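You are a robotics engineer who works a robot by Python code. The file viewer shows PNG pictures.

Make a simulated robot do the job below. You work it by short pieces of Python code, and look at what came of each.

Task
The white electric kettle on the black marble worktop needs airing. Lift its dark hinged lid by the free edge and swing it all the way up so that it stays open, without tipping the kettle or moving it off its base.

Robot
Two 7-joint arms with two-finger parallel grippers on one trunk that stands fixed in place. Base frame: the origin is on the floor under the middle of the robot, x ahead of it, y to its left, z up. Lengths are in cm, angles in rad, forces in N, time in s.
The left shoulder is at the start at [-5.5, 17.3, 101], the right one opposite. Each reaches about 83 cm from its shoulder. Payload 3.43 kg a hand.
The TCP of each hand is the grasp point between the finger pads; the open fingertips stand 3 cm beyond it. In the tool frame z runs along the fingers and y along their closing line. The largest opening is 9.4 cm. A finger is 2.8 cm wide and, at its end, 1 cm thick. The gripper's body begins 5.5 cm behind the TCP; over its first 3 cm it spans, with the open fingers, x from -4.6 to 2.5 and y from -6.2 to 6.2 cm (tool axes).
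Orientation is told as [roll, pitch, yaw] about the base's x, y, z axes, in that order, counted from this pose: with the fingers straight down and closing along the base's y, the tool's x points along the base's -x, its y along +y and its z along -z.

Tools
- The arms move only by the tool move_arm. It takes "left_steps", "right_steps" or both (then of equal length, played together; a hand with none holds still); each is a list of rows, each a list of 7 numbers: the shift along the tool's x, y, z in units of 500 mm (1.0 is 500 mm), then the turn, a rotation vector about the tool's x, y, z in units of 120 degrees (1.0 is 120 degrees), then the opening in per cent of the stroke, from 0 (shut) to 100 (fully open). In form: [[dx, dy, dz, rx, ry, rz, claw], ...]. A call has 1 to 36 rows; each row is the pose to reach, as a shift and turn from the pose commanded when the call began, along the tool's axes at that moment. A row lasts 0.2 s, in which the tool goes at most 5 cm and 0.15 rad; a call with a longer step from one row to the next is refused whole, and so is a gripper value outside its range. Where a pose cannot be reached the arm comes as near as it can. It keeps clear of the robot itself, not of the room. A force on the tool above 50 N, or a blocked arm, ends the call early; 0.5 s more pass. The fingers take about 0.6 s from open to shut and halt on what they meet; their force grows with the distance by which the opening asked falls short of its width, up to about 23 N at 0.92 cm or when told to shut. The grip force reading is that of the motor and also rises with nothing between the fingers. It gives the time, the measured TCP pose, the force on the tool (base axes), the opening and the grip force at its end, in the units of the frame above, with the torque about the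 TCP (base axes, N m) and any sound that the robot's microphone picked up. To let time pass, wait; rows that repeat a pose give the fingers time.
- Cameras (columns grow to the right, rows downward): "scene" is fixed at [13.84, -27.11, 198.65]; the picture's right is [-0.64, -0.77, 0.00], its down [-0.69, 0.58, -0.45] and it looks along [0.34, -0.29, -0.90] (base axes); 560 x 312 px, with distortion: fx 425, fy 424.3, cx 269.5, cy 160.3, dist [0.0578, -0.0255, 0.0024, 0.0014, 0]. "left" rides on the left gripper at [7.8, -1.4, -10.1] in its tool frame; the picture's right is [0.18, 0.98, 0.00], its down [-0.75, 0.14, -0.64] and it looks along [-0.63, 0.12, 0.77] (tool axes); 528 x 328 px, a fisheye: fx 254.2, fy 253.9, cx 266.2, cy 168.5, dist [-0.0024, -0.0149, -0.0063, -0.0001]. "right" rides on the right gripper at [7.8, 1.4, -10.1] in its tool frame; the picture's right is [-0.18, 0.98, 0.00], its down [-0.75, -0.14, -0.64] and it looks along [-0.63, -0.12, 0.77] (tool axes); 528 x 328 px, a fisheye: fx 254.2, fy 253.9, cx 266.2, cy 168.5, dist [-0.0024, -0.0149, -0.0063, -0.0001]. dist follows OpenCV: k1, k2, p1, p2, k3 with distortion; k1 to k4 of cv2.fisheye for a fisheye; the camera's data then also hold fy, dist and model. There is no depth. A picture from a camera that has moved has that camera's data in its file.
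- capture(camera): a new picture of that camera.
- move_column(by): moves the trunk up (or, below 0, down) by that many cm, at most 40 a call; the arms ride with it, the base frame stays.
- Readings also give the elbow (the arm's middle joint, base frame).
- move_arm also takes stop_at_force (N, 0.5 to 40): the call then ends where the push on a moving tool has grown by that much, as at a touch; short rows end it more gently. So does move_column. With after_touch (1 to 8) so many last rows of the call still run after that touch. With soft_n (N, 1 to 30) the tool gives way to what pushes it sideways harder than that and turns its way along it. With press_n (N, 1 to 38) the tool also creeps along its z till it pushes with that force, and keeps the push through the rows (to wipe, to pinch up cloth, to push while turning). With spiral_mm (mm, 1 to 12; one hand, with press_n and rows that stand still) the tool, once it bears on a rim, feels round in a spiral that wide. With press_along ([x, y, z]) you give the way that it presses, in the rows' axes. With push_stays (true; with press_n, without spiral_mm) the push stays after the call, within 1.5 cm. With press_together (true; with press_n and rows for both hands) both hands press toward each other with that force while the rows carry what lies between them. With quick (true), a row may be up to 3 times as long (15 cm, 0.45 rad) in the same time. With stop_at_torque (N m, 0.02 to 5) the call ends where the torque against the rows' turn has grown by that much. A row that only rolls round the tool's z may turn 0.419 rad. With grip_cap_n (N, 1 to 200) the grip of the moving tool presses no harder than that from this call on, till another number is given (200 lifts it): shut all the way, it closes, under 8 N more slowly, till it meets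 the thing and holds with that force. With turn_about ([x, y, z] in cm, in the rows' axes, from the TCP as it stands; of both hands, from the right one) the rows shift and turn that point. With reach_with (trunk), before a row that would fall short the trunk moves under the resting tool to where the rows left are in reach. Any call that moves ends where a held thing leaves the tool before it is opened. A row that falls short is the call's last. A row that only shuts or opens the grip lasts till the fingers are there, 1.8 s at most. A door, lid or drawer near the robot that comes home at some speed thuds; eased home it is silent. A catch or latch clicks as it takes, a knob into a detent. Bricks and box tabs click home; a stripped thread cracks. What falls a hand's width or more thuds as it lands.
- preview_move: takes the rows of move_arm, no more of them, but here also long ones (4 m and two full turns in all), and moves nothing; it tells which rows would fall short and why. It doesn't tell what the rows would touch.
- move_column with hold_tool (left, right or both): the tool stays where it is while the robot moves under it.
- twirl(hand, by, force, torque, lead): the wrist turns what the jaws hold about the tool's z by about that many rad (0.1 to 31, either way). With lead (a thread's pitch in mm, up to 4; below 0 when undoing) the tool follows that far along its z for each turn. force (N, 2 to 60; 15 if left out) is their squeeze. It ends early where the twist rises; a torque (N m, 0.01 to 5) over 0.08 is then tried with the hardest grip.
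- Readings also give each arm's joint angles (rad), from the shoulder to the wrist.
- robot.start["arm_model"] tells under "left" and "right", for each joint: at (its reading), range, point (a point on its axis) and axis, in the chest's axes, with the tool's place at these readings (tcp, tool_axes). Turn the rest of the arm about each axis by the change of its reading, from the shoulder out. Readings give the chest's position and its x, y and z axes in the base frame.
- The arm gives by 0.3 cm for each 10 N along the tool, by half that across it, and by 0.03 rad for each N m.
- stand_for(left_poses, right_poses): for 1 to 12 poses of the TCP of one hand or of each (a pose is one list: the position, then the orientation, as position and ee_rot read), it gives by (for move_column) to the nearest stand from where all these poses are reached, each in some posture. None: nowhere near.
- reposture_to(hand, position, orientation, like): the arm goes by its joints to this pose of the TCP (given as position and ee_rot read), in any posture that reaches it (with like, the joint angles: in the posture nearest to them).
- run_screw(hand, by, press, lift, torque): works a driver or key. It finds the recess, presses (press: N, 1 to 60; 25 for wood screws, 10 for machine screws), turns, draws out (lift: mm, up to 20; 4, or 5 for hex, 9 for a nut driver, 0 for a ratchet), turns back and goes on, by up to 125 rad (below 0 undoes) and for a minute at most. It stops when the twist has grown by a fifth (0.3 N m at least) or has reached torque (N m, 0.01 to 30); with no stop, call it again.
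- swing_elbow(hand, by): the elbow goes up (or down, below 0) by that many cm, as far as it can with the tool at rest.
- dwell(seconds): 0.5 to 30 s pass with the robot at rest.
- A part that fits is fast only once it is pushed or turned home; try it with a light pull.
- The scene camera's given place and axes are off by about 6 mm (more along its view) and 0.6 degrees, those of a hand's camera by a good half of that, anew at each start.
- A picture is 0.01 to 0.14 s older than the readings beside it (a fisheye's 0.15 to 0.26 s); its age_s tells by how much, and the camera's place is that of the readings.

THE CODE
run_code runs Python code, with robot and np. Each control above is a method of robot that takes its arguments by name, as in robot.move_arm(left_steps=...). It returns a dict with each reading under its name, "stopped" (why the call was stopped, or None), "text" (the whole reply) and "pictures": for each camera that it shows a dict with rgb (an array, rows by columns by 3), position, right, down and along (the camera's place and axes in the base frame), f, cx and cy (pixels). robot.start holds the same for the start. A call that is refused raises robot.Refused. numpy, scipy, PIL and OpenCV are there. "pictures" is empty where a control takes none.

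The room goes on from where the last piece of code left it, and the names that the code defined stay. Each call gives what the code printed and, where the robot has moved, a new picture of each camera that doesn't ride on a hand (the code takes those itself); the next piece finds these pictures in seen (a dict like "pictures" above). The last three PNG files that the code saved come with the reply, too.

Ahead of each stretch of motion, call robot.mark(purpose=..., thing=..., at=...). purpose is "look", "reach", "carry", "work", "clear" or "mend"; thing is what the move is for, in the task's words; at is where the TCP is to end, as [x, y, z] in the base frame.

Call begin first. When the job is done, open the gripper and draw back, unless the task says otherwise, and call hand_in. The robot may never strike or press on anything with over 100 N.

Request:
begin()

```text
The code runs in /workdir/runs/start0.
time: 0.0
left_position: [29.5, -3.84, 122.25]
left_ee_rot: [0.0, 0.001, 0.0]
left_contact_force: [-0.2, -0.2, -0.7]
left_moment: [0.02, 0.03, -0.02]
left_finger_gap: 9.39
left_gripper_force: 0.0
left_joint angles: [-1.049, 0.461, -0.286, 0.944, -0.23, 1.892, 0.7]
left_elbow: [8.21, 13.06, 130.49]
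right_position: [3.13, -43.23, 126.6]
right_ee_rot: [0.0, 0.0, 0.0]
right_contact_force: [-0.2, -0.3, 0.3]
right_moment: [-0.01, 0.0, -0.02]
right_finger_gap: 9.42
right_gripper_force: 0.0
right_joint angles: [1.11, -0.468, -0.056, 1.307, -0.035, 1.927, -1.206]
right_elbow: [-6.2, -17.99, 133.64]
trunk travel left (down, up): [-28.6, 4.9]
chest position: [-8.34, 0.04, 101.48]
chest axes: [[0.9905, 0.0, -0.1375], [0.0, 1.0, 0.0], [0.1375, 0.0, 0.9905]]
at 0 s; pictures: scene
```

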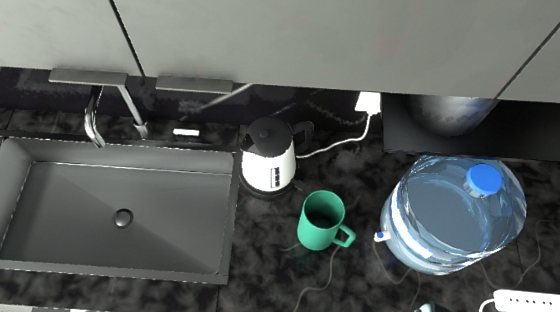

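```python
from PIL import Image
import cv2
print(robot.start.keys())
print(robot.start['arm_model'])
P={}
for c in ['scene','left','right']:
    r=robot.capture(camera=c)
    p=r['pictures'][c]; P[c]=p
    print(c,{k:v for k,v in p.items() if k!='rgb'})
im=Image.fromarray(P['scene']['rgb'])
im.crop((200,80,380,260)).resize((1080,1080),Image.BICUBIC).save('s.png')
for c in ['left','right']:
    Image.fromarray(P[c]['rgb']).resize((1056,656),Image.BICUBIC).save(c+'.png')
```

```text
dict_keys(['stopped', 'text', 'time', 'left_position', 'left_ee_rot', 'left_contact_force', 'left_moment', 'left_finger_gap', 'left_gripper_force', 'left_joint angles', 'left_elbow', 'right_position', 'right_ee_rot', 'right_contact_force', 'right_moment', 'right_finger_gap', 'right_gripper_force', 'right_joint angles', 'right_elbow', 'trunk travel left (down, up)', 'chest position', 'chest axes', 'pictures', 'arm_model'])
{'left': {'at': [-1.04842, 0.46112, -0.28623, 0.94492, -0.23073, 1.89246, 0.69918], 'range': [[-2.25147, 2.25147], [-1.46608, 2.05949], [-2.56563, 2.56563], [0.03491, 2.56563], [-2.86234, 2.86234], [-2.00713, 2.00713], [-3.00197, 3.00197]], 'point': [[3.0, 11.92, -14.85], [3.0, 17.34, 0.0], [5.15, 16.81, 9.42], [12.55, 13.03, 30.7], [18.22, 8.54, 37.84], [31.89, -3.81, 46.19], [32.86, -3.81, 39.26]], 'axis': [[0.0, 0.3429, 0.9394], [0.8667, 0.4686, -0.1711], [-0.222, 0.0551, -0.9735], [0.7053, 0.6985, -0.1212], [-0.6757, 0.6106, -0.4131], [0.6376, 0.7653, 0.0884], [-0.1375, 0.0002, 0.9905]], 'slides': [False, False, False, False, False, False, False], 'tcp': [34.71, -3.82, 25.89], 'tool_axes': [[-0.9905, 0.0001, -0.1375], [0.0001, 1.0, -0.0002], [0.1375, -0.0002, -0.9905]]}, 'right': {'at': [1.10933, -0.4681, -0.05498, 1.30708, -0.03543, 1.92667, -1.2062], 'range': [[-2.25147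, 2.25147], [-1.46608, 2.05949], [-2.56563, 2.56563], [0.03491, 2.56563], [-2.86234, 2.86234], [-2.00713, 2.00713], [-3.00197, 3.00197]], 'point': [[3.0, -11.92, -14.85], [3.0, -17.34, 0.0], [1.06, -16.63, 9.45], [-2.24, -18.27, 32.0], [-0.56, -25.5, 38.94], [5.17, -43.22, 46.85], [6.14, -43.22, 39.91]], 'axis': [[0.0, 0.3429, -0.9394], [0.8954, 0.4183, 0.1527], [-0.2009, 0.0734, 0.9769], [0.9159, 0.3679, 0.1607], [0.2832, -0.8758, 0.391], [0.9254, 0.3565, 0.1284], [0.1375, 0.0001, -0.9905]], 'slides': [False, False, False, False, False, False, False], 'tcp': [7.99, -43.22, 26.54], 'tool_axes': [[-0.9905, 0.0, -0.1375], [0.0, 1.0, 0.0001], [0.1375, 0.0001, -0.9905]]}}
scene {'position': array([ 13.84, -27.11, 198.65]), 'right': array([-0.6429, -0.7659,  0.    ]), 'down': array([-0.6857,  0.5756, -0.4454]), 'along': array([ 0.3412, -0.2864, -0.8953]), 'f': 425.0, 'cx': 269.5, 'cy': 160.3, 'fy': 424.3, 'dist': array([ 0.0578, -0.0255,  0.0024,  0.0014,  0.    ]), 'model': 'radial', 'age_s': 0.025}
left {'position': array([ 21.68,  -5.24, 132.32]), 'right': array([-1.854e-01,  9.826e-01,  4.000e-04]), 'down': array([0.753 , 0.1418, 0.6425]), 'along': array([ 0.6312,  0.1195, -0.7663]), 'f': 254.2, 'cx': 266.2, 'cy': 168.5, 'fy': 253.9, 'dist': array([-0.0024, -0.0149, -0.0063, -0.0001]), 'model': 'fisheye', 'age_s': 0.23}
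right {'position': array([ -4.67, -41.75, 136.73]), 'right': array([ 1.825e-01,  9.832e-01, -4.000e-04]), 'down': array([ 0.7535, -0.1396,  0.6424]), 'along': array([ 0.6316, -0.1176, -0.7664]), 'f': 254.2, 'cx': 266.2, 'cy': 168.5, 'fy': 253.9, 'dist': array([-0.0024, -0.0149, -0.0063, -0.0001]), 'model': 'fisheye', 'age_s': 0.261}
at 0 s; pictures: s.png, left.png, right.png
```

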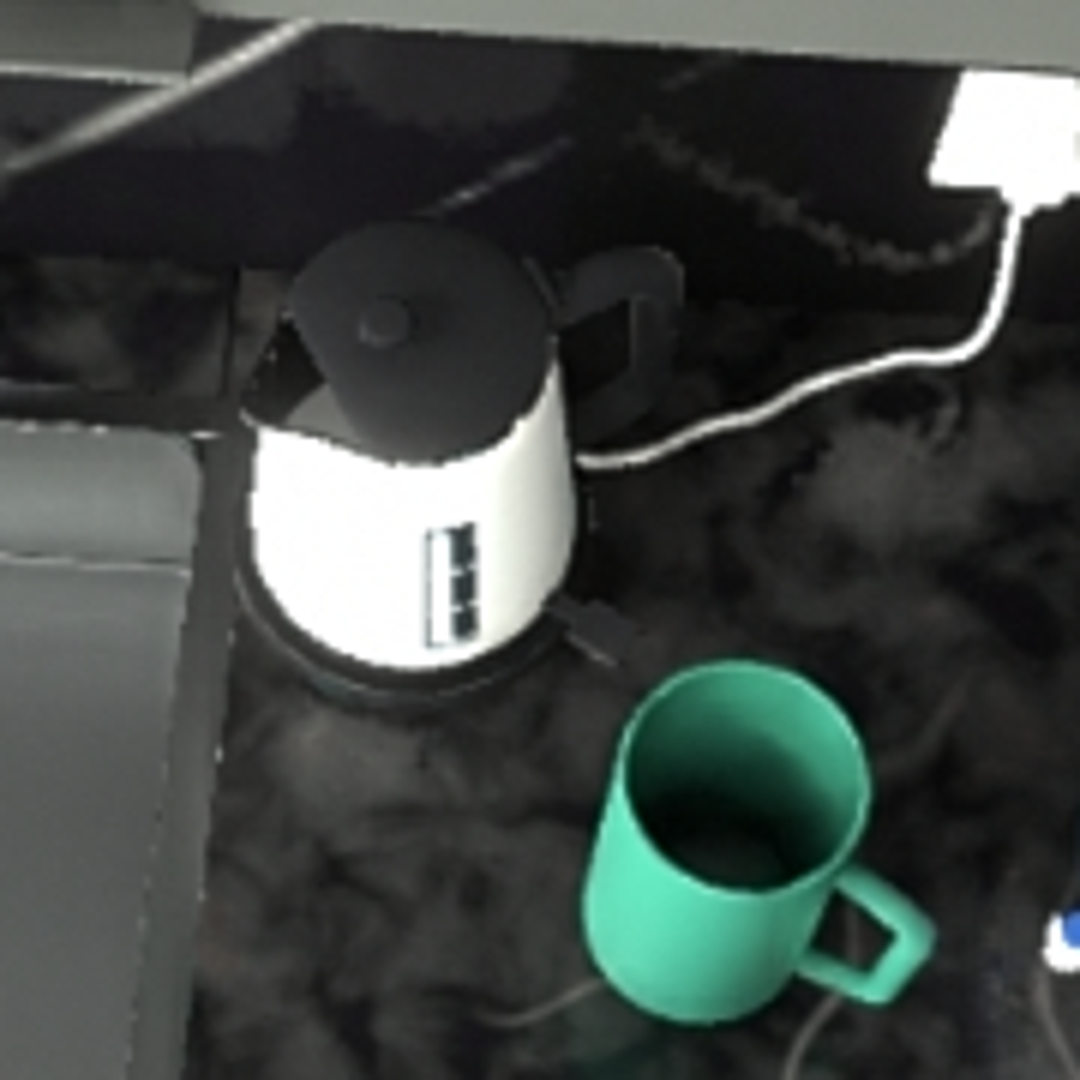

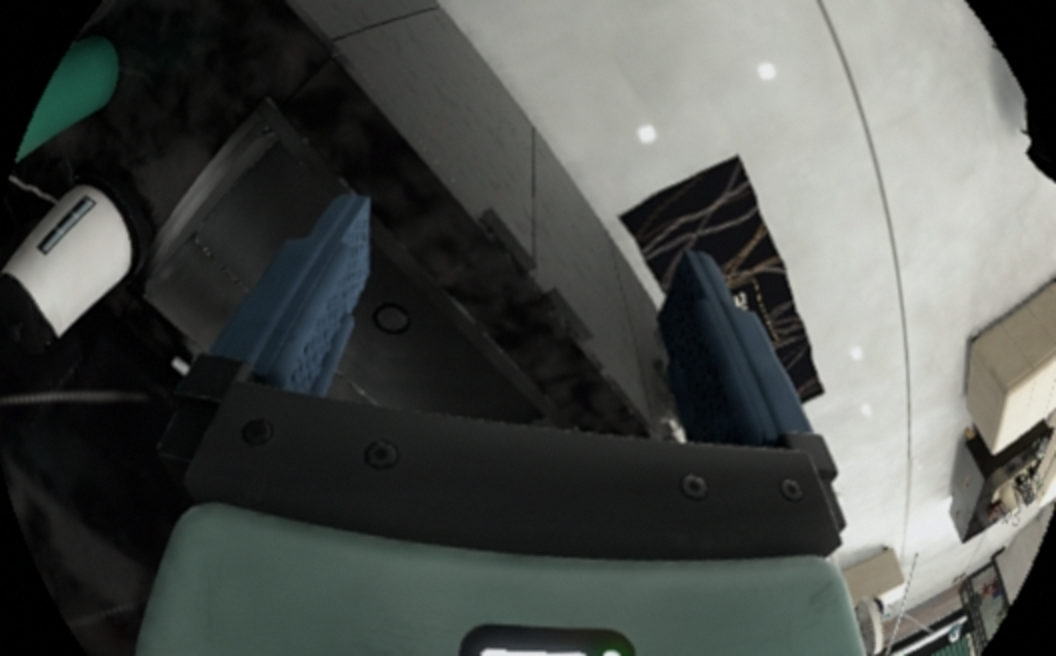

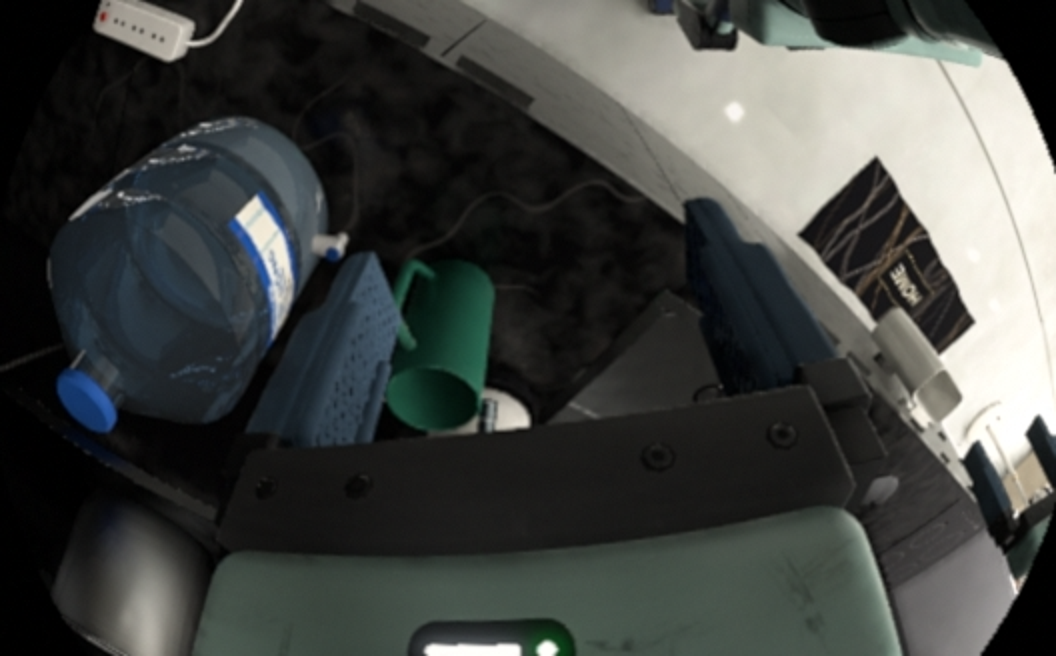

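```python
from scipy.spatial.transform import Rotation as Rot
def cap(c,n=6):
    acc=None
    for i in range(n):
        p=robot.capture(camera=c)['pictures'][c]
        acc=p['rgb'].astype(float) if acc is None else acc+p['rgb']
    p=dict(p); p['rgb']=acc/n
    return p
def K(p): return np.array([[p['f'],0,p['cx']],[0,p['fy'],p['cy']],[0,0,1.]])
def ray(p,u,v):
    pt=np.array([[[u,v]]],float)
    if p['model']=='fisheye': n=cv2.fisheye.undistortPoints(pt,K(p),np.array(p['dist'],float))[0,0]
    else: n=cv2.undistortPoints(pt,K(p),np.array(p['dist'],float))[0,0]
    d=n[0]*p['right']+n[1]*p['down']+p['along']
    return np.array(p['position'],float),d/np.linalg.norm(d)
def proj(p,X):
    X=np.atleast_2d(np.array(X,float))-p['position']
    c=np.stack([X@p['right'],X@p['down'],X@p['along']],1)
    if p['model']=='fisheye':
        r=np.hypot(c[:,0],c[:,1]); th=np.arctan2(r,c[:,2]); k=p['dist']
        td=th*(1+k[0]*th**2+k[1]*th**4+k[2]*th**6+k[3]*th**8)
        return np.stack([p['f']*td*c[:,0]/r+p['cx'],p['fy']*td*c[:,1]/r+p['cy']],1)
    return cv2.projectPoints(c,np.zeros(3),np.zeros(3),K(p),np.array(p['dist'],float))[0][:,0]
def atz(p,u,v,z):
    o,d=ray(p,u,v); return o+d*(z-o[2])/d[2]
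def tri(*obs):
    A=np.zeros((3,3));b=np.zeros(3);R=[]
    for p,u,v in obs:
        o,d=ray(p,u,v);M=np.eye(3)-np.outer(d,d);A+=M;b+=M@o;R.append((o,M))
    X=np.linalg.solve(A,b)
    return X,[round(float(np.linalg.norm(M@(X-o))),2) for o,M in R]
def show(p,box,name,s=8,g=0.55,pts=None,grid=10):
    from PIL import ImageDraw
    a=(np.clip(p['rgb']/255.,0,1)**g*255).astype(np.uint8)
    x0,y0,x1,y1=box
    im=Image.fromarray(a).crop(box).resize((int((x1-x0)*s),int((y1-y0)*s)),Image.BICUBIC)
    d=ImageDraw.Draw(im)
    if grid:
        for x in range((x0//grid+1)*grid,x1,grid):
            X=(x-x0+.5)*s; d.line([X,0,X,8],fill='yellow'); d.text((X+2,8),str(x),fill='yellow')
        for y in range((y0//grid+1)*grid,y1,grid):
            Y=(y-y0+.5)*s; d.line([0,Y,8,Y],fill='yellow'); d.text((10,Y-4),str(y),fill='yellow')
    if pts is not None:
        for col,Q in pts:
            for u,v in proj(p,Q):
                X=(u-x0+.5)*s;Y=(v-y0+.5)*s; d.ellipse([X-1.5,Y-1.5,X+1.5,Y+1.5],fill=col)
    im.save(name)
S0=cap('scene',10);L0=cap('left',10);R0=cap('right',10)
show(S0,(225,105,325,210),'s.png',s=10)
show(L0,(0,70,110,200),'l.png',s=8,g=0.5)
show(S0,(0,0,560,312),'sf.png',s=2.5,grid=50,g=0.6)
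```

```text
at 0 s; pictures: s.png, l.png, sf.png
```

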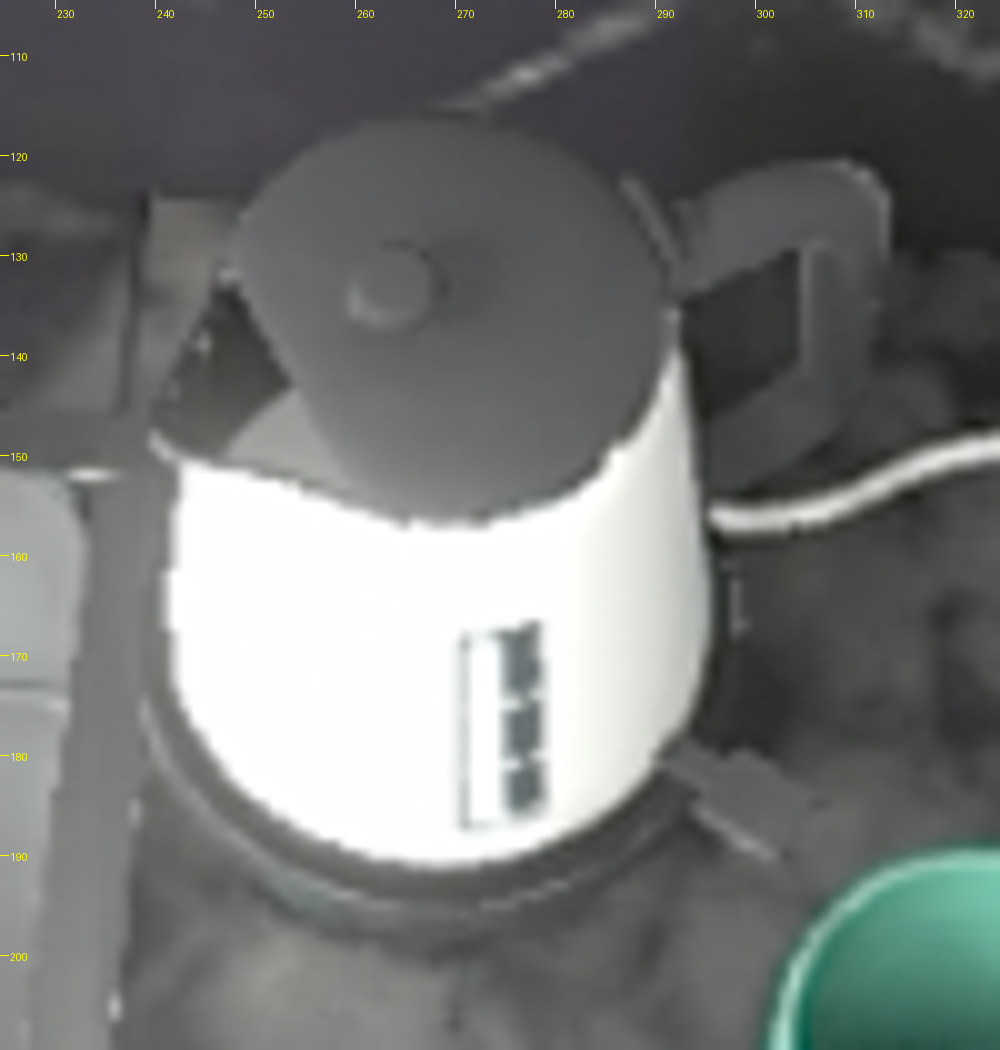

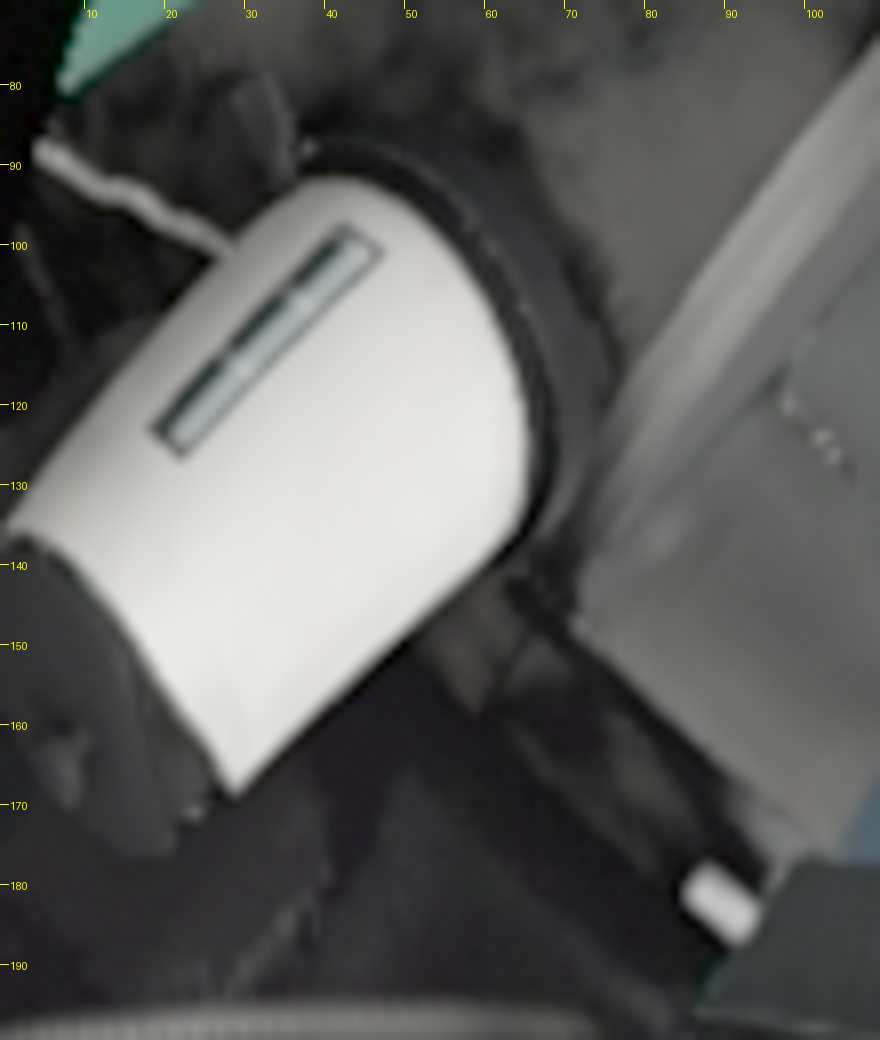

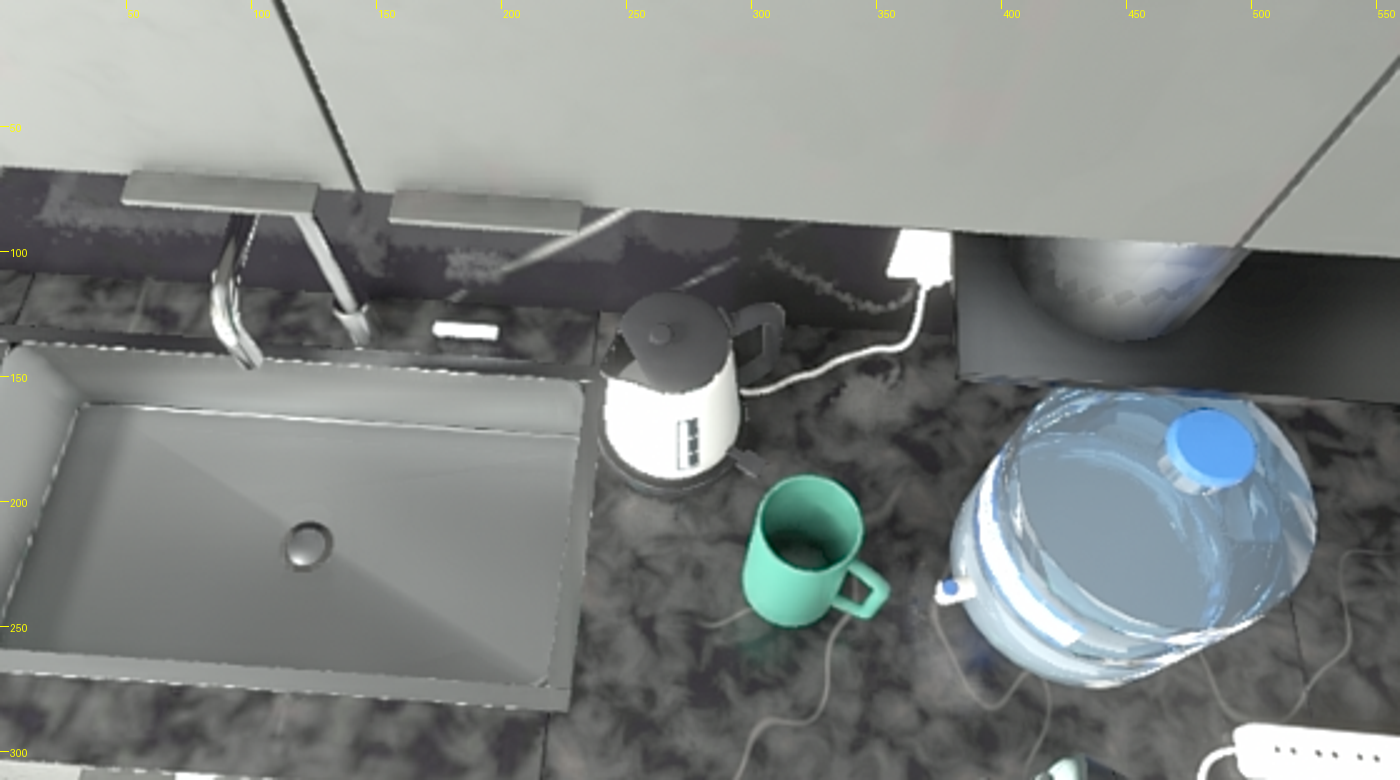

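```python
np.set_printoptions(precision=2,suppress=True)
print('spout',tri((S0,239.7,148.3),(L0,28.7,169)))
print('knob',tri((S0,263.7,132.8),(L0,5.5,166.5)))
print('win top L',tri((S0,270.7,168),(L0,22,126.7)))
print('win bot L',tri((S0,270.8,187.5),(L0,47.3,101)))
print('win top R',tri((S0,278.5,166.7),(L0,18,123)))
print('win bot R',tri((S0,279,186.5),(L0,42.7,97.3)))
print('far corner',tri((S0,247.3,132),(L0,23.8,170.8)))
print('drain',tri((S0,123.3,217.5),(L0,195.5,158.5)))
print('sink corner',tri((S0,227.5,284),(L0,134.5,48),(R0,334,145)))
print('white',tri((S0,186,131.5),(L0,89.5,182)))
print('switch',tri((S0,303,188),(L0,31,79.5)))
print('mug top',tri((S0,323.5,209),(R0,217,199)))
print('jug cap',tri((S0,484.5,178.5),(R0,41,201)))
```

```text
spout (array([ 57.38, -54.49, 102.46]), [0.68, 0.68])
knob (array([ 55.21, -60.94, 105.81]), [0.89, 0.89])
win top L (array([ 49.61, -58.55,  97.24]), [0.93, 0.93])
win bot L (array([ 48.8 , -57.98,  86.16]), [0.98, 0.98])
win top R (array([ 48.72, -60.41,  97.03]), [0.85, 0.85])
win bot R (array([ 47.71, -60.  ,  85.96]), [0.87, 0.87])
far corner (array([ 60.18, -59.45, 101.34]), [0.94, 0.94])
drain (array([ 81.25, -19.97,  60.68]), [0.55, 0.55])
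sink corner (array([ 36.49, -31.43,  81.25]), [1.21, 0.69, 0.8])
white (array([ 79.98, -51.4 ,  83.86]), [2.14, 2.14])
switch (array([ 42.83, -65.13,  85.3 ]), [1.14, 1.14])
mug top (array([ 32.94, -60.1 ,  99.16]), [0.38, 0.38])
jug cap (array([ 12.75, -85.66, 116.05]), [0.47, 0.47])
at 0 s; pictures: none, as the robot has not moved
```

```python
show(R0,(110,115,220,235),'r.png',s=8,g=0.6)
show(R0,(325,90,435,210),'r2.png',s=8,g=0.45)
show(L0,(95,85,205,205),'l.png',s=8,g=0.6)
for z in (101,102.5,104):
    print(z)
    for n,(u,v) in dict(spout=(239.7,148.3),e1=(248,131),e2=(259.5,154.5),h1=(287,122.3),h2=(292,131),knob=(263.7,132.8),top=(268,116.3),bot=(269,157),hand=(312,123)).items():
        print('  ',n,atz(S0,u,v,z))
print('wall base',atz(S0,20,109,81),atz(S0,240,124.5,81),atz(S0,370,134,81))
for z in (130,135,140,145): print('cab',z,atz(S0,10,67,z),atz(S0,280,85,z),atz(S0,550,103,z))
```

```text
101
   spout [ 58.72 -54.65 101.  ]
   e1 [ 61.4  -59.57 101.  ]
   e2 [ 54.   -57.45 101.  ]
   h1 [ 56.78 -69.29 101.  ]
   h2 [ 53.88 -68.53 101.  ]
   knob [ 58.29 -62.42 101.  ]
   top [ 61.52 -66.6  101.  ]
   bot [ 51.87 -58.86 101.  ]
   hand [ 52.3  -74.27 101.  ]
102.5
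   spout [ 58.03 -54.23 102.5 ]
   e1 [ 60.67 -59.07 102.5 ]
   e2 [ 53.38 -56.98 102.5 ]
   h1 [ 56.12 -68.64 102.5 ]
   h2 [ 53.27 -67.89 102.5 ]
   knob [ 57.61 -61.87 102.5 ]
   top [ 60.79 -65.99 102.5 ]
   bot [ 51.28 -58.37 102.5 ]
   hand [ 51.71 -73.55 102.5 ]
104
   spout [ 57.34 -53.81 104.  ]
   e1 [ 59.94 -58.58 104.  ]
   e2 [ 52.77 -56.51 104.  ]
   h1 [ 55.46 -67.99 104.  ]
   h2 [ 52.65 -67.25 104.  ]
   knob [ 56.93 -61.33 104.  ]
   top [ 60.06 -65.39 104.  ]
   bot [ 50.7  -57.88 104.  ]
   hand [ 51.12 -72.82 104.  ]
wall base [125.03 -14.82  81.  ] [ 74.7  -65.76  81.  ] [ 45.33 -95.23  81.  ]
cab 130 [ 89.21 -22.9  130.  ] [ 51.43 -61.37 130.  ] [ 15.28 -97.53 130.  ]
cab 135 [ 83.72 -23.21 135.  ] [ 48.69 -58.87 135.  ] [ 15.18 -92.4  135.  ]
cab 140 [ 78.23 -23.51 140.  ] [ 45.95 -56.38 140.  ] [ 15.07 -87.27 140.  ]
cab 145 [ 72.74 -23.82 145.  ] [ 43.22 -53.88 145.  ] [ 14.97 -82.14 145.  ]
at 0 s; pictures: r.png, r2.png, l.png
```

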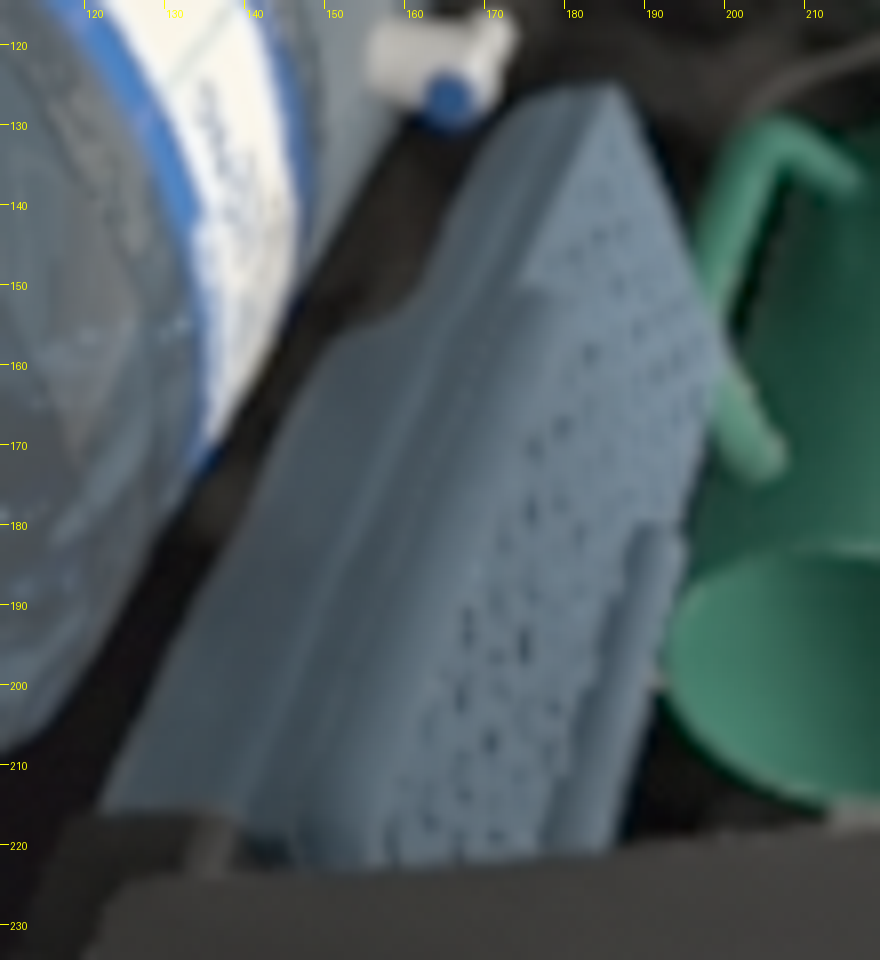

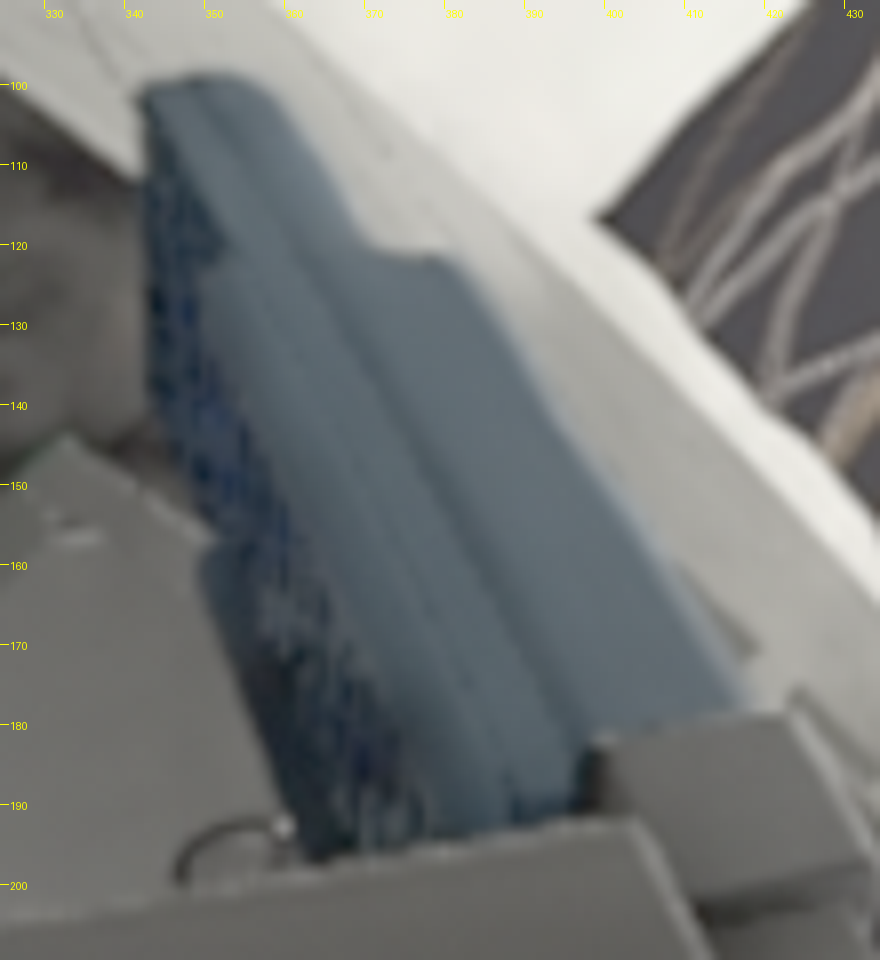

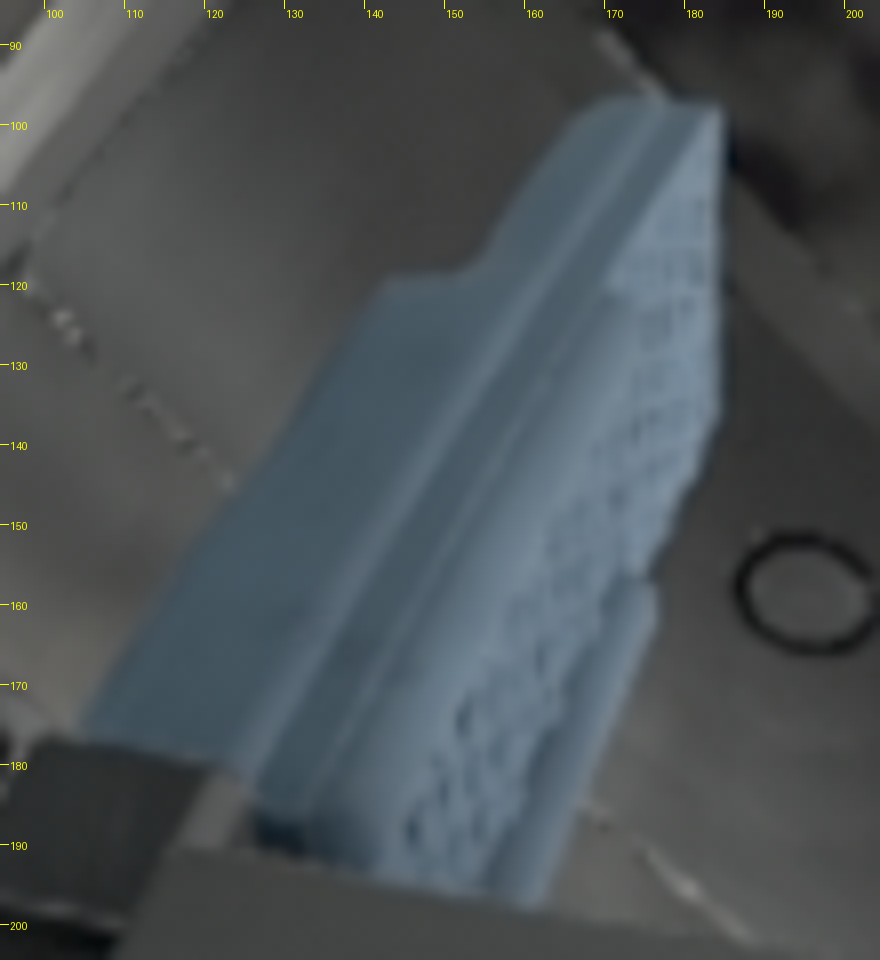

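```python
R_0=np.diag([-1.,1,-1])
def Rof(e): return Rot.from_euler('xyz',e).as_matrix()@R_0
def eof(R): return Rot.from_matrix(R@R_0.T).as_euler('xyz')
st=robot.start
p0=np.array(st['right_position']);Rr=Rof(st['right_ee_rot'])
def tool_on(p,pos,R,u,v,ax,val):
    o,d=ray(p,u,v);o=R.T@(o-pos);d=R.T@d
    return o+d*(val-o[ax])/d[ax]
for uv in [(186.3,125.3),(200.5,160),(174.5,150),(192,180),(148,217),(184,220)]:
    print(uv,tool_on(R0,p0,Rr,*uv,1,-4.71))
for uv in [(342,100.5),(343,140),(352.5,120),(352,157)]:
    print(uv,tool_on(R0,p0,Rr,*uv,1,4.71))
for uv in [(186.3,125.3),(178,125.5),(171,130),(161.5,151),(151,157),(122,216),(342,100.5),(352,98.5),(359,102),(370,120),(381,122),(418,178)]:
    print(uv,tool_on(R0,p0,Rr,*uv,0,1.4))
```

```text
(186.3, 125.3) [ 1.29 -4.71  2.98]
(200.5, 160) [-1.45 -4.71  2.96]
(174.5, 150) [ 1.27 -4.71  0.41]
(192, 180) [-1.22 -4.71  0.73]
(148, 217) [ 1.15 -4.71 -4.09]
(184, 220) [-1.58 -4.71 -2.05]
(342, 100.5) [1.18 4.71 3.07]
(343, 140) [-1.6   4.71  3.02]
(352.5, 120) [1.09 4.71 0.89]
(352, 157) [-1.29  4.71  0.85]
(186.3, 125.3) [ 1.4  -4.6   2.75]
(178, 125.5) [ 1.4  -5.24  2.97]
(171, 130) [ 1.4  -5.61  2.57]
(161.5, 151) [ 1.4  -5.46  0.36]
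(151, 157) [ 1.4  -5.99 -0.04]
(122, 216) [ 1.4  -5.97 -4.16]
(342, 100.5) [1.4  4.6  2.63]
(352, 98.5) [1.4  5.23 2.74]
(359, 102) [1.4  5.49 2.22]
(370, 120) [1.4  5.42 0.19]
(381, 122) [ 1.4  5.9 -0.1]
(418, 178) [ 1.4   5.93 -4.13]
at 0 s; pictures: none, as the robot has not moved
```

```python
Z=np.array([0,0,1.])
H=np.array([54.4,-68.0,102.8]); U=np.array([0.25,0.968,0]);U/=np.linalg.norm(U); A=np.cross(U,Z)
print(A)
def handR(phi,psi,yaw=0):
    phi,psi,yaw=np.radians([phi,psi,yaw])
    z=-np.cos(phi)*U-np.sin(phi)*Z; x=-A; y=np.cross(z,x)
    R=np.stack([x,y,z],1)@Rot.from_rotvec([0,-psi,0]).as_matrix()
    return Rot.from_rotvec([0,0,yaw]).as_matrix()@R
def pose_tip(tip,R,gap=9.4): return tip-R@np.array([0,gap/2,3.0])
for phi in (45,55):
  for psi in (0,10,20,30):
    R=handR(phi,psi)
    ps=[]
    for th,r in [(-8,8.8),(30,8.8),(60,8.8),(90,8.8),(115,8.8)]:
        t=np.radians(th);tip=H+r*(np.cos(t)*U+np.sin(t)*Z)
        ps.append(list(pose_tip(tip,R))+list(eof(R)))
    r=robot.stand_for(right_poses=ps)
    print(phi,psi,R[:,2],np.array(ps[0]),r['text'])
```

```text
[ 0.97 -0.25  0.  ]
45 0 [-0.18 -0.68 -0.71] [ 56.28 -60.73 107.02  -0.79   0.    -0.25] by: None
45 10 [-0.01 -0.72 -0.7 ] [ 55.77 -60.63 106.99  -0.79  -0.12  -0.13] by: None
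45 20 [ 0.16 -0.73 -0.66] [ 55.25 -60.59 106.89  -0.82  -0.24  -0.  ] by: None
45 30 [ 0.33 -0.72 -0.61] [ 54.76 -60.63 106.74  -0.86  -0.36   0.13] by: None
55 0 [-0.14 -0.56 -0.82] [ 56.05 -61.62 106.73  -0.61   0.    -0.25] by: None
55 10 [ 0.03 -0.59 -0.81] [ 55.54 -61.52 106.69  -0.62  -0.14  -0.15] by: None
55 20 [ 0.2  -0.61 -0.77] [ 55.03 -61.47 106.58  -0.64  -0.28  -0.05] by: None
55 30 [ 0.36 -0.61 -0.71] [ 54.54 -61.47 106.4   -0.68  -0.42   0.07] by: None
at 0 s; pictures: scene
```

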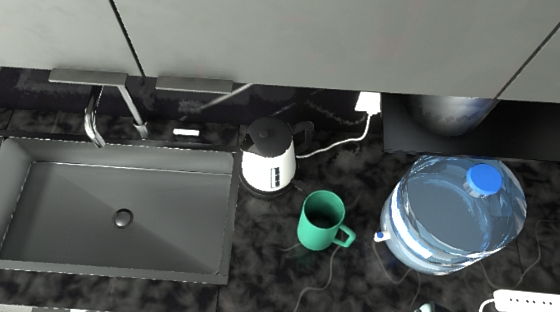

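```python
from scipy.optimize import least_squares
AM=st['arm_model']['right']
CP=np.array(st['chest position']);CA=np.array(st['chest axes']).T
def fk(q,CP=CP,CA=CA,full=False):
    R=np.eye(3);t=np.zeros(3);pts=[]
    for i in range(7):
        p=np.array(AM['point'][i]);a=np.array(AM['axis'][i]);a=a/np.linalg.norm(a)
        pts.append(CP+CA@(R@p+t))
        Ri=Rot.from_rotvec(a*(q[i]-AM['at'][i])).as_matrix()
        t=R@(p-Ri@p)+t;R=R@Ri
    pos=CP+CA@(R@np.array(AM['tcp'])+t);RR=CA@R@np.array(AM['tool_axes']).T
    return (pos,RR,np.array(pts)) if full else (pos,RR)
pos,RR,pts=fk(AM['at'],full=True);print(pos,RR,pts,sep='\n')
print(np.linalg.norm(pts[3]-pts[1]),np.linalg.norm(pts[5]-pts[3]),np.linalg.norm(pos-pts[5]))
for phi in (30,45,60):
  for psi in (30,40,50,60,70,80):
    R=handR(phi,psi)
    ps=[]
    for th,r in [(-8,8.8),(30,8.8),(60,8.8),(90,8.8),(115,8.8)]:
        t=np.radians(th);tip=H+r*(np.cos(t)*U+np.sin(t)*Z)
        ps.append(list(pose_tip(tip,R))+list(eof(R)))
    r=robot.stand_for(right_poses=ps);r1=robot.stand_for(right_poses=ps[:1])
    print(phi,psi,R[:,2],[round(np.linalg.norm(np.array(p[:3])-20.5*R[:,2]-pts[1]),1) for p in ps],r['text'],r1['text'])
```

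```text
[  3.22 -43.18 126.67]
[[-1.  0.  0.]
 [ 0.  1.  0.]
 [ 0.  0. -1.]]
[[ -7.41 -11.88  86.36]
 [ -5.37 -17.3  101.07]
 [ -5.99 -16.59 110.69]
 [ -6.16 -18.23 133.48]
 [ -3.54 -25.46 140.13]
 [  3.22 -43.18 147.17]
 [  3.23 -43.18 140.17]]
32.439463927420256 29.965515780525127 20.504805008345013
30 30 [ 0.3  -0.85 -0.43] [np.float64(61.5), np.float64(63.2), np.float64(65.0), np.float64(66.5), np.float64(67.4)] by: None by: None
30 40 [ 0.46 -0.8  -0.38] [np.float64(58.4), np.float64(60.2), np.float64(62.0), np.float64(63.8), np.float64(64.8)] by: None by: 0.0
30 50 [ 0.6  -0.73 -0.32] [np.float64(55.9), np.float64(57.7), np.float64(59.7), np.float64(61.6), np.float64(62.9)] by: None by: 0.0
30 60 [ 0.73 -0.64 -0.25] [np.float64(54.2), np.float64(55.9), np.float64(58.1), np.float64(60.3), np.float64(61.7)] by: None by: 0.0
30 70 [ 0.84 -0.52 -0.17] [np.float64(53.4), np.float64(55.1), np.float64(57.3), np.float64(59.7), np.float64(61.4)] by: None by: 0.0
30 80 [ 0.92 -0.39 -0.09] [np.float64(53.7), np.float64(55.1), np.float64(57.5), np.float64(60.1), np.float64(62.0)] by: None by: 0.0
45 30 [ 0.33 -0.72 -0.61] [np.float64(63.2), np.float64(65.3), np.float64(67.4), np.float64(69.2), np.float64(70.2)] by: None by: None
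45 40 [ 0.49 -0.69 -0.54] [np.float64(60.0), np.float64(62.1), np.float64(64.3), np.float64(66.3), np.float64(67.4)] by: None by: None
45 50 [ 0.63 -0.63 -0.45] [np.float64(57.4), np.float64(59.4), np.float64(61.7), np.float64(63.9), np.float64(65.2)] by: None by: 0.0
45 60 [ 0.75 -0.56 -0.35] [np.float64(55.5), np.float64(57.4), np.float64(59.8), np.float64(62.1), np.float64(63.7)] by: None by: 0.0
45 70 [ 0.85 -0.47 -0.24] [np.float64(54.5), np.float64(56.2), np.float64(58.6), np.float64(61.2), np.float64(62.9)] by: None by: 0.0
45 80 [ 0.92 -0.37 -0.12] [np.float64(54.4), np.float64(55.9), np.float64(58.3), np.float64(61.0), np.float64(63.0)] by: None by: 0.0
60 30 [ 0.38 -0.54 -0.75] [np.float64(65.2), np.float64(67.5), np.float64(69.8), np.float64(71.9), np.float64(73.1)] by: None by: None
60 40 [ 0.53 -0.53 -0.66] [np.float64(61.9), np.float64(64.2), np.float64(66.6), np.float64(68.8), np.float64(70.2)] by: None by: None
60 50 [ 0.66 -0.5  -0.56] [np.float64(59.1), np.float64(61.3), np.float64(63.8), np.float64(66.1), np.float64(67.6)] by: None by: 0.0
60 60 [ 0.78 -0.46 -0.43] [np.float64(57.0), np.float64(59.0), np.float64(61.5), np.float64(64.0), np.float64(65.7)] by: None by: 0.0
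60 70 [ 0.87 -0.4  -0.3 ] [np.float64(55.6), np.float64(57.4), np.float64(59.9), np.float64(62.5), np.float64(64.4)] by: None by: 0.0
60 80 [ 0.93 -0.33 -0.15] [np.float64(55.2), np.float64(56.6), np.float64(59.1), np.float64(61.8), np.float64(63.9)] by: None by: 0.0
at 0 s; pictures: scene
```

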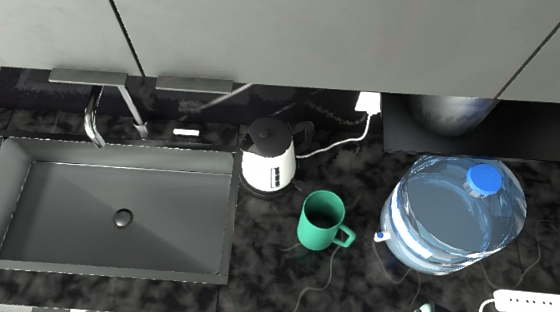

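```python
SH=pts[1].copy()
def frame(zdir,yhint):
    z=np.array(zdir,float);z/=np.linalg.norm(z);y=np.array(yhint,float);y=y-z*(y@z);y/=np.linalg.norm(y)
    return np.stack([np.cross(y,z),y,z],1)
dh=np.array([0.83,-0.56,0]);dh/=np.linalg.norm(dh)
for zz in (103,112):
  for pit in (0,25,45):
    out=[]
    for D in (72,74,76,78,80,82,84,88):
        t=np.radians(pit);R=frame(dh*np.cos(t)-Z*np.sin(t),np.cross(Z,dh))
        p=SH+dh*D;p[2]=zz
        r=robot.stand_for(right_poses=[list(p)+list(eof(R))])
        out.append((D,round(float(np.linalg.norm(p-20.5*R[:,2]-SH)),1),r['text'][4:]))
    print(zz,pit,out)
def rows_from(p0,R0_,poses):
    return [list(R0_.T@(np.array(p)-p0)/50)+list(Rot.from_matrix(R0_.T@R).as_rotvec()/np.radians(120))+[g] for p,R,g in poses]
for D in (76,78,79,80,82):
    t=np.radians(25);R=frame(dh*np.cos(t)-Z*np.sin(t),np.cross(Z,dh));p=SH+dh*D;p[2]=108
    print(D,np.linalg.norm(p-20.5*R[:,2]-SH),robot.preview_move(right_steps=rows_from(p0,Rr,[(p,R,100)]))['text'])
```

```text
solution.py:74: UserWarning: Gimbal lock detected. Setting third angle to zero since it is not possible to uniquely determine all angles.
103 0 [(72, 51.5, '0.0'), (74, 53.5, '0.0'), (76, 55.5, '0.0'), (78, 57.5, '0.0'), (80, 59.5, 'None'), (82, 61.5, 'None'), (84, 63.5, 'None'), (88, 67.5, 'None')]
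103 25 [(72, 54.5, '0.0'), (74, 56.4, '0.0'), (76, 58.4, '0.0'), (78, 60.4, 'None'), (80, 62.3, 'None'), (82, 64.3, 'None'), (84, 66.3, 'None'), (88, 70.2, 'None')]
103 45 [(72, 59.8, 'None'), (74, 61.7, 'None'), (76, 63.7, 'None'), (78, 65.6, 'None'), (80, 67.5, 'None'), (82, 69.5, 'None'), (84, 71.4, 'None'), (88, 75.3, 'None')]
112 0 [(72, 52.6, '0.0'), (74, 54.6, '0.0'), (76, 56.6, '0.0'), (78, 58.5, '0.0'), (80, 60.5, 'None'), (82, 62.5, 'None'), (84, 64.4, 'None'), (88, 68.4, 'None')]
112 25 [(72, 56.9, '0.0'), (74, 58.8, '0.0'), (76, 60.7, 'None'), (78, 62.6, 'None'), (80, 64.5, 'None'), (82, 66.4, 'None'), (84, 68.3, 'None'), (88, 72.1, 'None')]
112 45 [(72, 62.9, 'None'), (74, 64.7, 'None'), (76, 66.6, 'None'), (78, 68.4, 'None'), (80, 70.3, 'None'), (82, 72.1, 'None'), (84, 74.0, 'None'), (88, 77.8, 'None')]
76 59.50106164535228 every row is in reach
78 61.43337121131321 every row is in reach
79 62.4011256238099 every row is in reach
80 63.36988133056587 right hand would fall short: row 1 (row 1: the arm is stretched; short by 1.9 cm and 0.035 rad; no clear posture reaches the last pose from here; with reach_with the robot looks for a place from which the rows are in reach)
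82 65.31021835297288 right hand would fall short: row 1 (row 1: the arm is stretched; short by 5.3 cm and 0.105 rad; no clear posture reaches the last pose from here; with reach_with the robot looks for a place from which the rows are in reach)
at 0 s; pictures: scene
```

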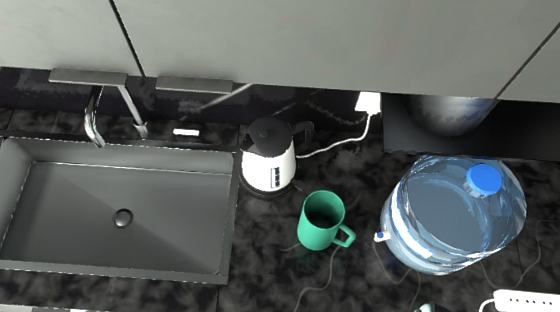

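```python
from scipy.optimize import linprog
# local frame (a,u,z), origin mid free edge at rim level
E0=np.array([57.0,-58.0,102.5]); F=np.stack([A,U,Z],1)
def Rdir(beta,gam,rho):
    b,g,r=np.radians([beta,gam,rho])
    d=np.cos(g)*(np.cos(b)*A-np.sin(b)*U)-np.sin(g)*Z
    R=frame(d,Z)  # y up; lower finger is -y
    return R@Rot.from_rotvec([0,0,r]).as_matrix()
def fpts(step=0.1):
    P_=[]
    for x in (-1.4,1.4):
        for z in np.arange(-8,0.01,step):
            P_.append([x,0,z]);P_.append([x,-(0.95 if z>-2.8 else 1.35),z])
        for y in np.arange(-0.95,0,step):P_.append([x,y,0])
    for x in np.arange(-1.4,1.4,step):P_+= [[x,0,0],[x,-0.95,0]]
    return np.array(P_)
FP=fpts()
def hook(R,m=0.25):
    Q=FP@R.T@F;best=(-9,)
    for dz in np.arange(-2.5,1,0.1):
        q=Q+[0,0,dz];lo=q[q[:,2]<m*0.7]; band=q[(q[:,2]>-0.1)&(q[:,2]<0.7)]
        if len(lo)==0 or len(band)==0 or q[:,2].min()>-0.1:continue
        du=-band[:,1].min()+0.05
        l=lo+[0,du,0];sh=-np.minimum(l[:,2],0)*0.45
        c1=(l[:,0]+l[:,1]+sh).max();c2=(-l[:,0]+l[:,1]+sh).max()
        cl=(3.5-(c1+c2)/2)/1.414
        if cl>=m:
            h=-(q[q[:,2]<-0.1][:,1].min()+du)
            if h>best[0]:best=(h,np.array([(c2-c1)/2,du,dz]),cl)
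    return best
res=[]
for beta in range(30,80,5):
  for gam in range(15,55,5):
    for rho in range(-90,91,10):
        R=Rdir(beta,gam,rho);b=hook(R)
        if b[0]<0:continue
        tip=E0+F@b[1]
        w=[np.linalg.norm(tip-R@np.array([0,-g/2,23.5])-SH) for g in (4,9.4)]
        res.append((b[0],beta,gam,rho,w[0],w[1],*b[1],*R[:,0]))
res=np.array(res)
for lim in (59,60.5,62):
    r_=res[res[:,4]<lim];print(lim);print(r_[np.argsort(-r_[:,0])[:10]])
```

```text
59
[[ 6.14 30.   15.   10.   58.8  59.73  4.36 -4.98 -2.4   0.72  0.67  0.17]
 [ 5.73 30.   15.   20.   58.49 59.28  4.26 -4.65 -2.5   0.72  0.61  0.33]
 [ 0.13 30.   30.   50.   57.92 58.67  1.25  0.38  0.5   0.72  0.19  0.66]
 [ 0.13 35.   30.   40.   58.4  59.24  1.11  0.49  0.5   0.79  0.25  0.56]
 [ 0.12 30.   30.   40.   57.94 58.99  1.07  0.58  0.5   0.77  0.32  0.56]
 [ 0.1  35.   30.   50.   58.34 58.84  1.27  0.33  0.5   0.74  0.13  0.66]
 [ 0.08 30.   30.   60.   57.8  58.23  1.34  0.22  0.5   0.66  0.05  0.75]
 [ 0.07 40.   30.   50.   58.94 59.19  1.29  0.27  0.5   0.75  0.06  0.66]
 [ 0.05 30.   25.   60.   56.98 57.28  1.92  0.3   0.7   0.61  0.1   0.78]
 [ 0.05 35.   30.   60.   58.19 58.34  1.35  0.18  0.5   0.66 -0.    0.75]]
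60.5
[[ 6.95 40.   15.   10.   60.17 60.96  4.31 -5.93 -2.4   0.83  0.54  0.17]
 [ 6.57 35.   15.   10.   59.4  60.26  4.34 -5.48 -2.4   0.78  0.61  0.17]
 [ 6.46 40.   15.   20.   59.96 60.5   4.38 -5.53 -2.5   0.82  0.47  0.33]
 [ 6.14 30.   15.   10.   58.8  59.73  4.36 -4.98 -2.4   0.72  0.67  0.17]
 [ 6.12 35.   15.   20.   59.1  59.77  4.29 -5.11 -2.5   0.77  0.54  0.33]
 [ 5.73 40.   15.   30.   59.71 60.    4.48 -4.92 -2.5   0.78  0.4   0.48]
 [ 5.73 30.   15.   20.   58.49 59.28  4.26 -4.65 -2.5   0.72  0.61  0.33]
 [ 0.32 35.   35.   40.   59.71 60.7   0.9   0.26  0.2   0.82  0.22  0.53]
 [ 0.29 30.   35.   50.   59.33 60.22  1.12  0.18  0.2   0.76  0.15  0.63]
 [ 0.28 30.   35.   40.   59.27 60.48  0.85  0.39  0.2   0.8   0.29  0.53]]
62
[[ 7.27 45.   15.   10.   61.22 61.92  4.39 -6.34 -2.4   0.87  0.46  0.17]
 [ 7.   50.   15.   20.   61.92 62.21  4.28 -6.25 -2.5   0.89  0.32  0.33]
 [ 6.95 40.   15.   10.   60.17 60.96  4.31 -5.93 -2.4   0.83  0.54  0.17]
 [ 6.76 45.   15.   20.   60.95 61.37  4.43 -5.92 -2.5   0.85  0.4   0.33]
 [ 6.57 35.   15.   10.   59.4  60.26  4.34 -5.48 -2.4   0.78  0.61  0.17]
 [ 6.46 40.   15.   20.   59.96 60.5   4.38 -5.53 -2.5   0.82  0.47  0.33]
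 [ 6.19 50.   15.   30.   61.56 61.51  4.31 -5.55 -2.5   0.84  0.26  0.48]
 [ 6.14 30.   15.   10.   58.8  59.73  4.36 -4.98 -2.4   0.72  0.67  0.17]
 [ 6.12 35.   15.   20.   59.1  59.77  4.29 -5.11 -2.5   0.77  0.54  0.33]
 [ 5.98 45.   15.   30.   60.63 60.75  4.47 -5.26 -2.5   0.81  0.33  0.48]]
at 0 s; pictures: none, as the robot has not moved
```

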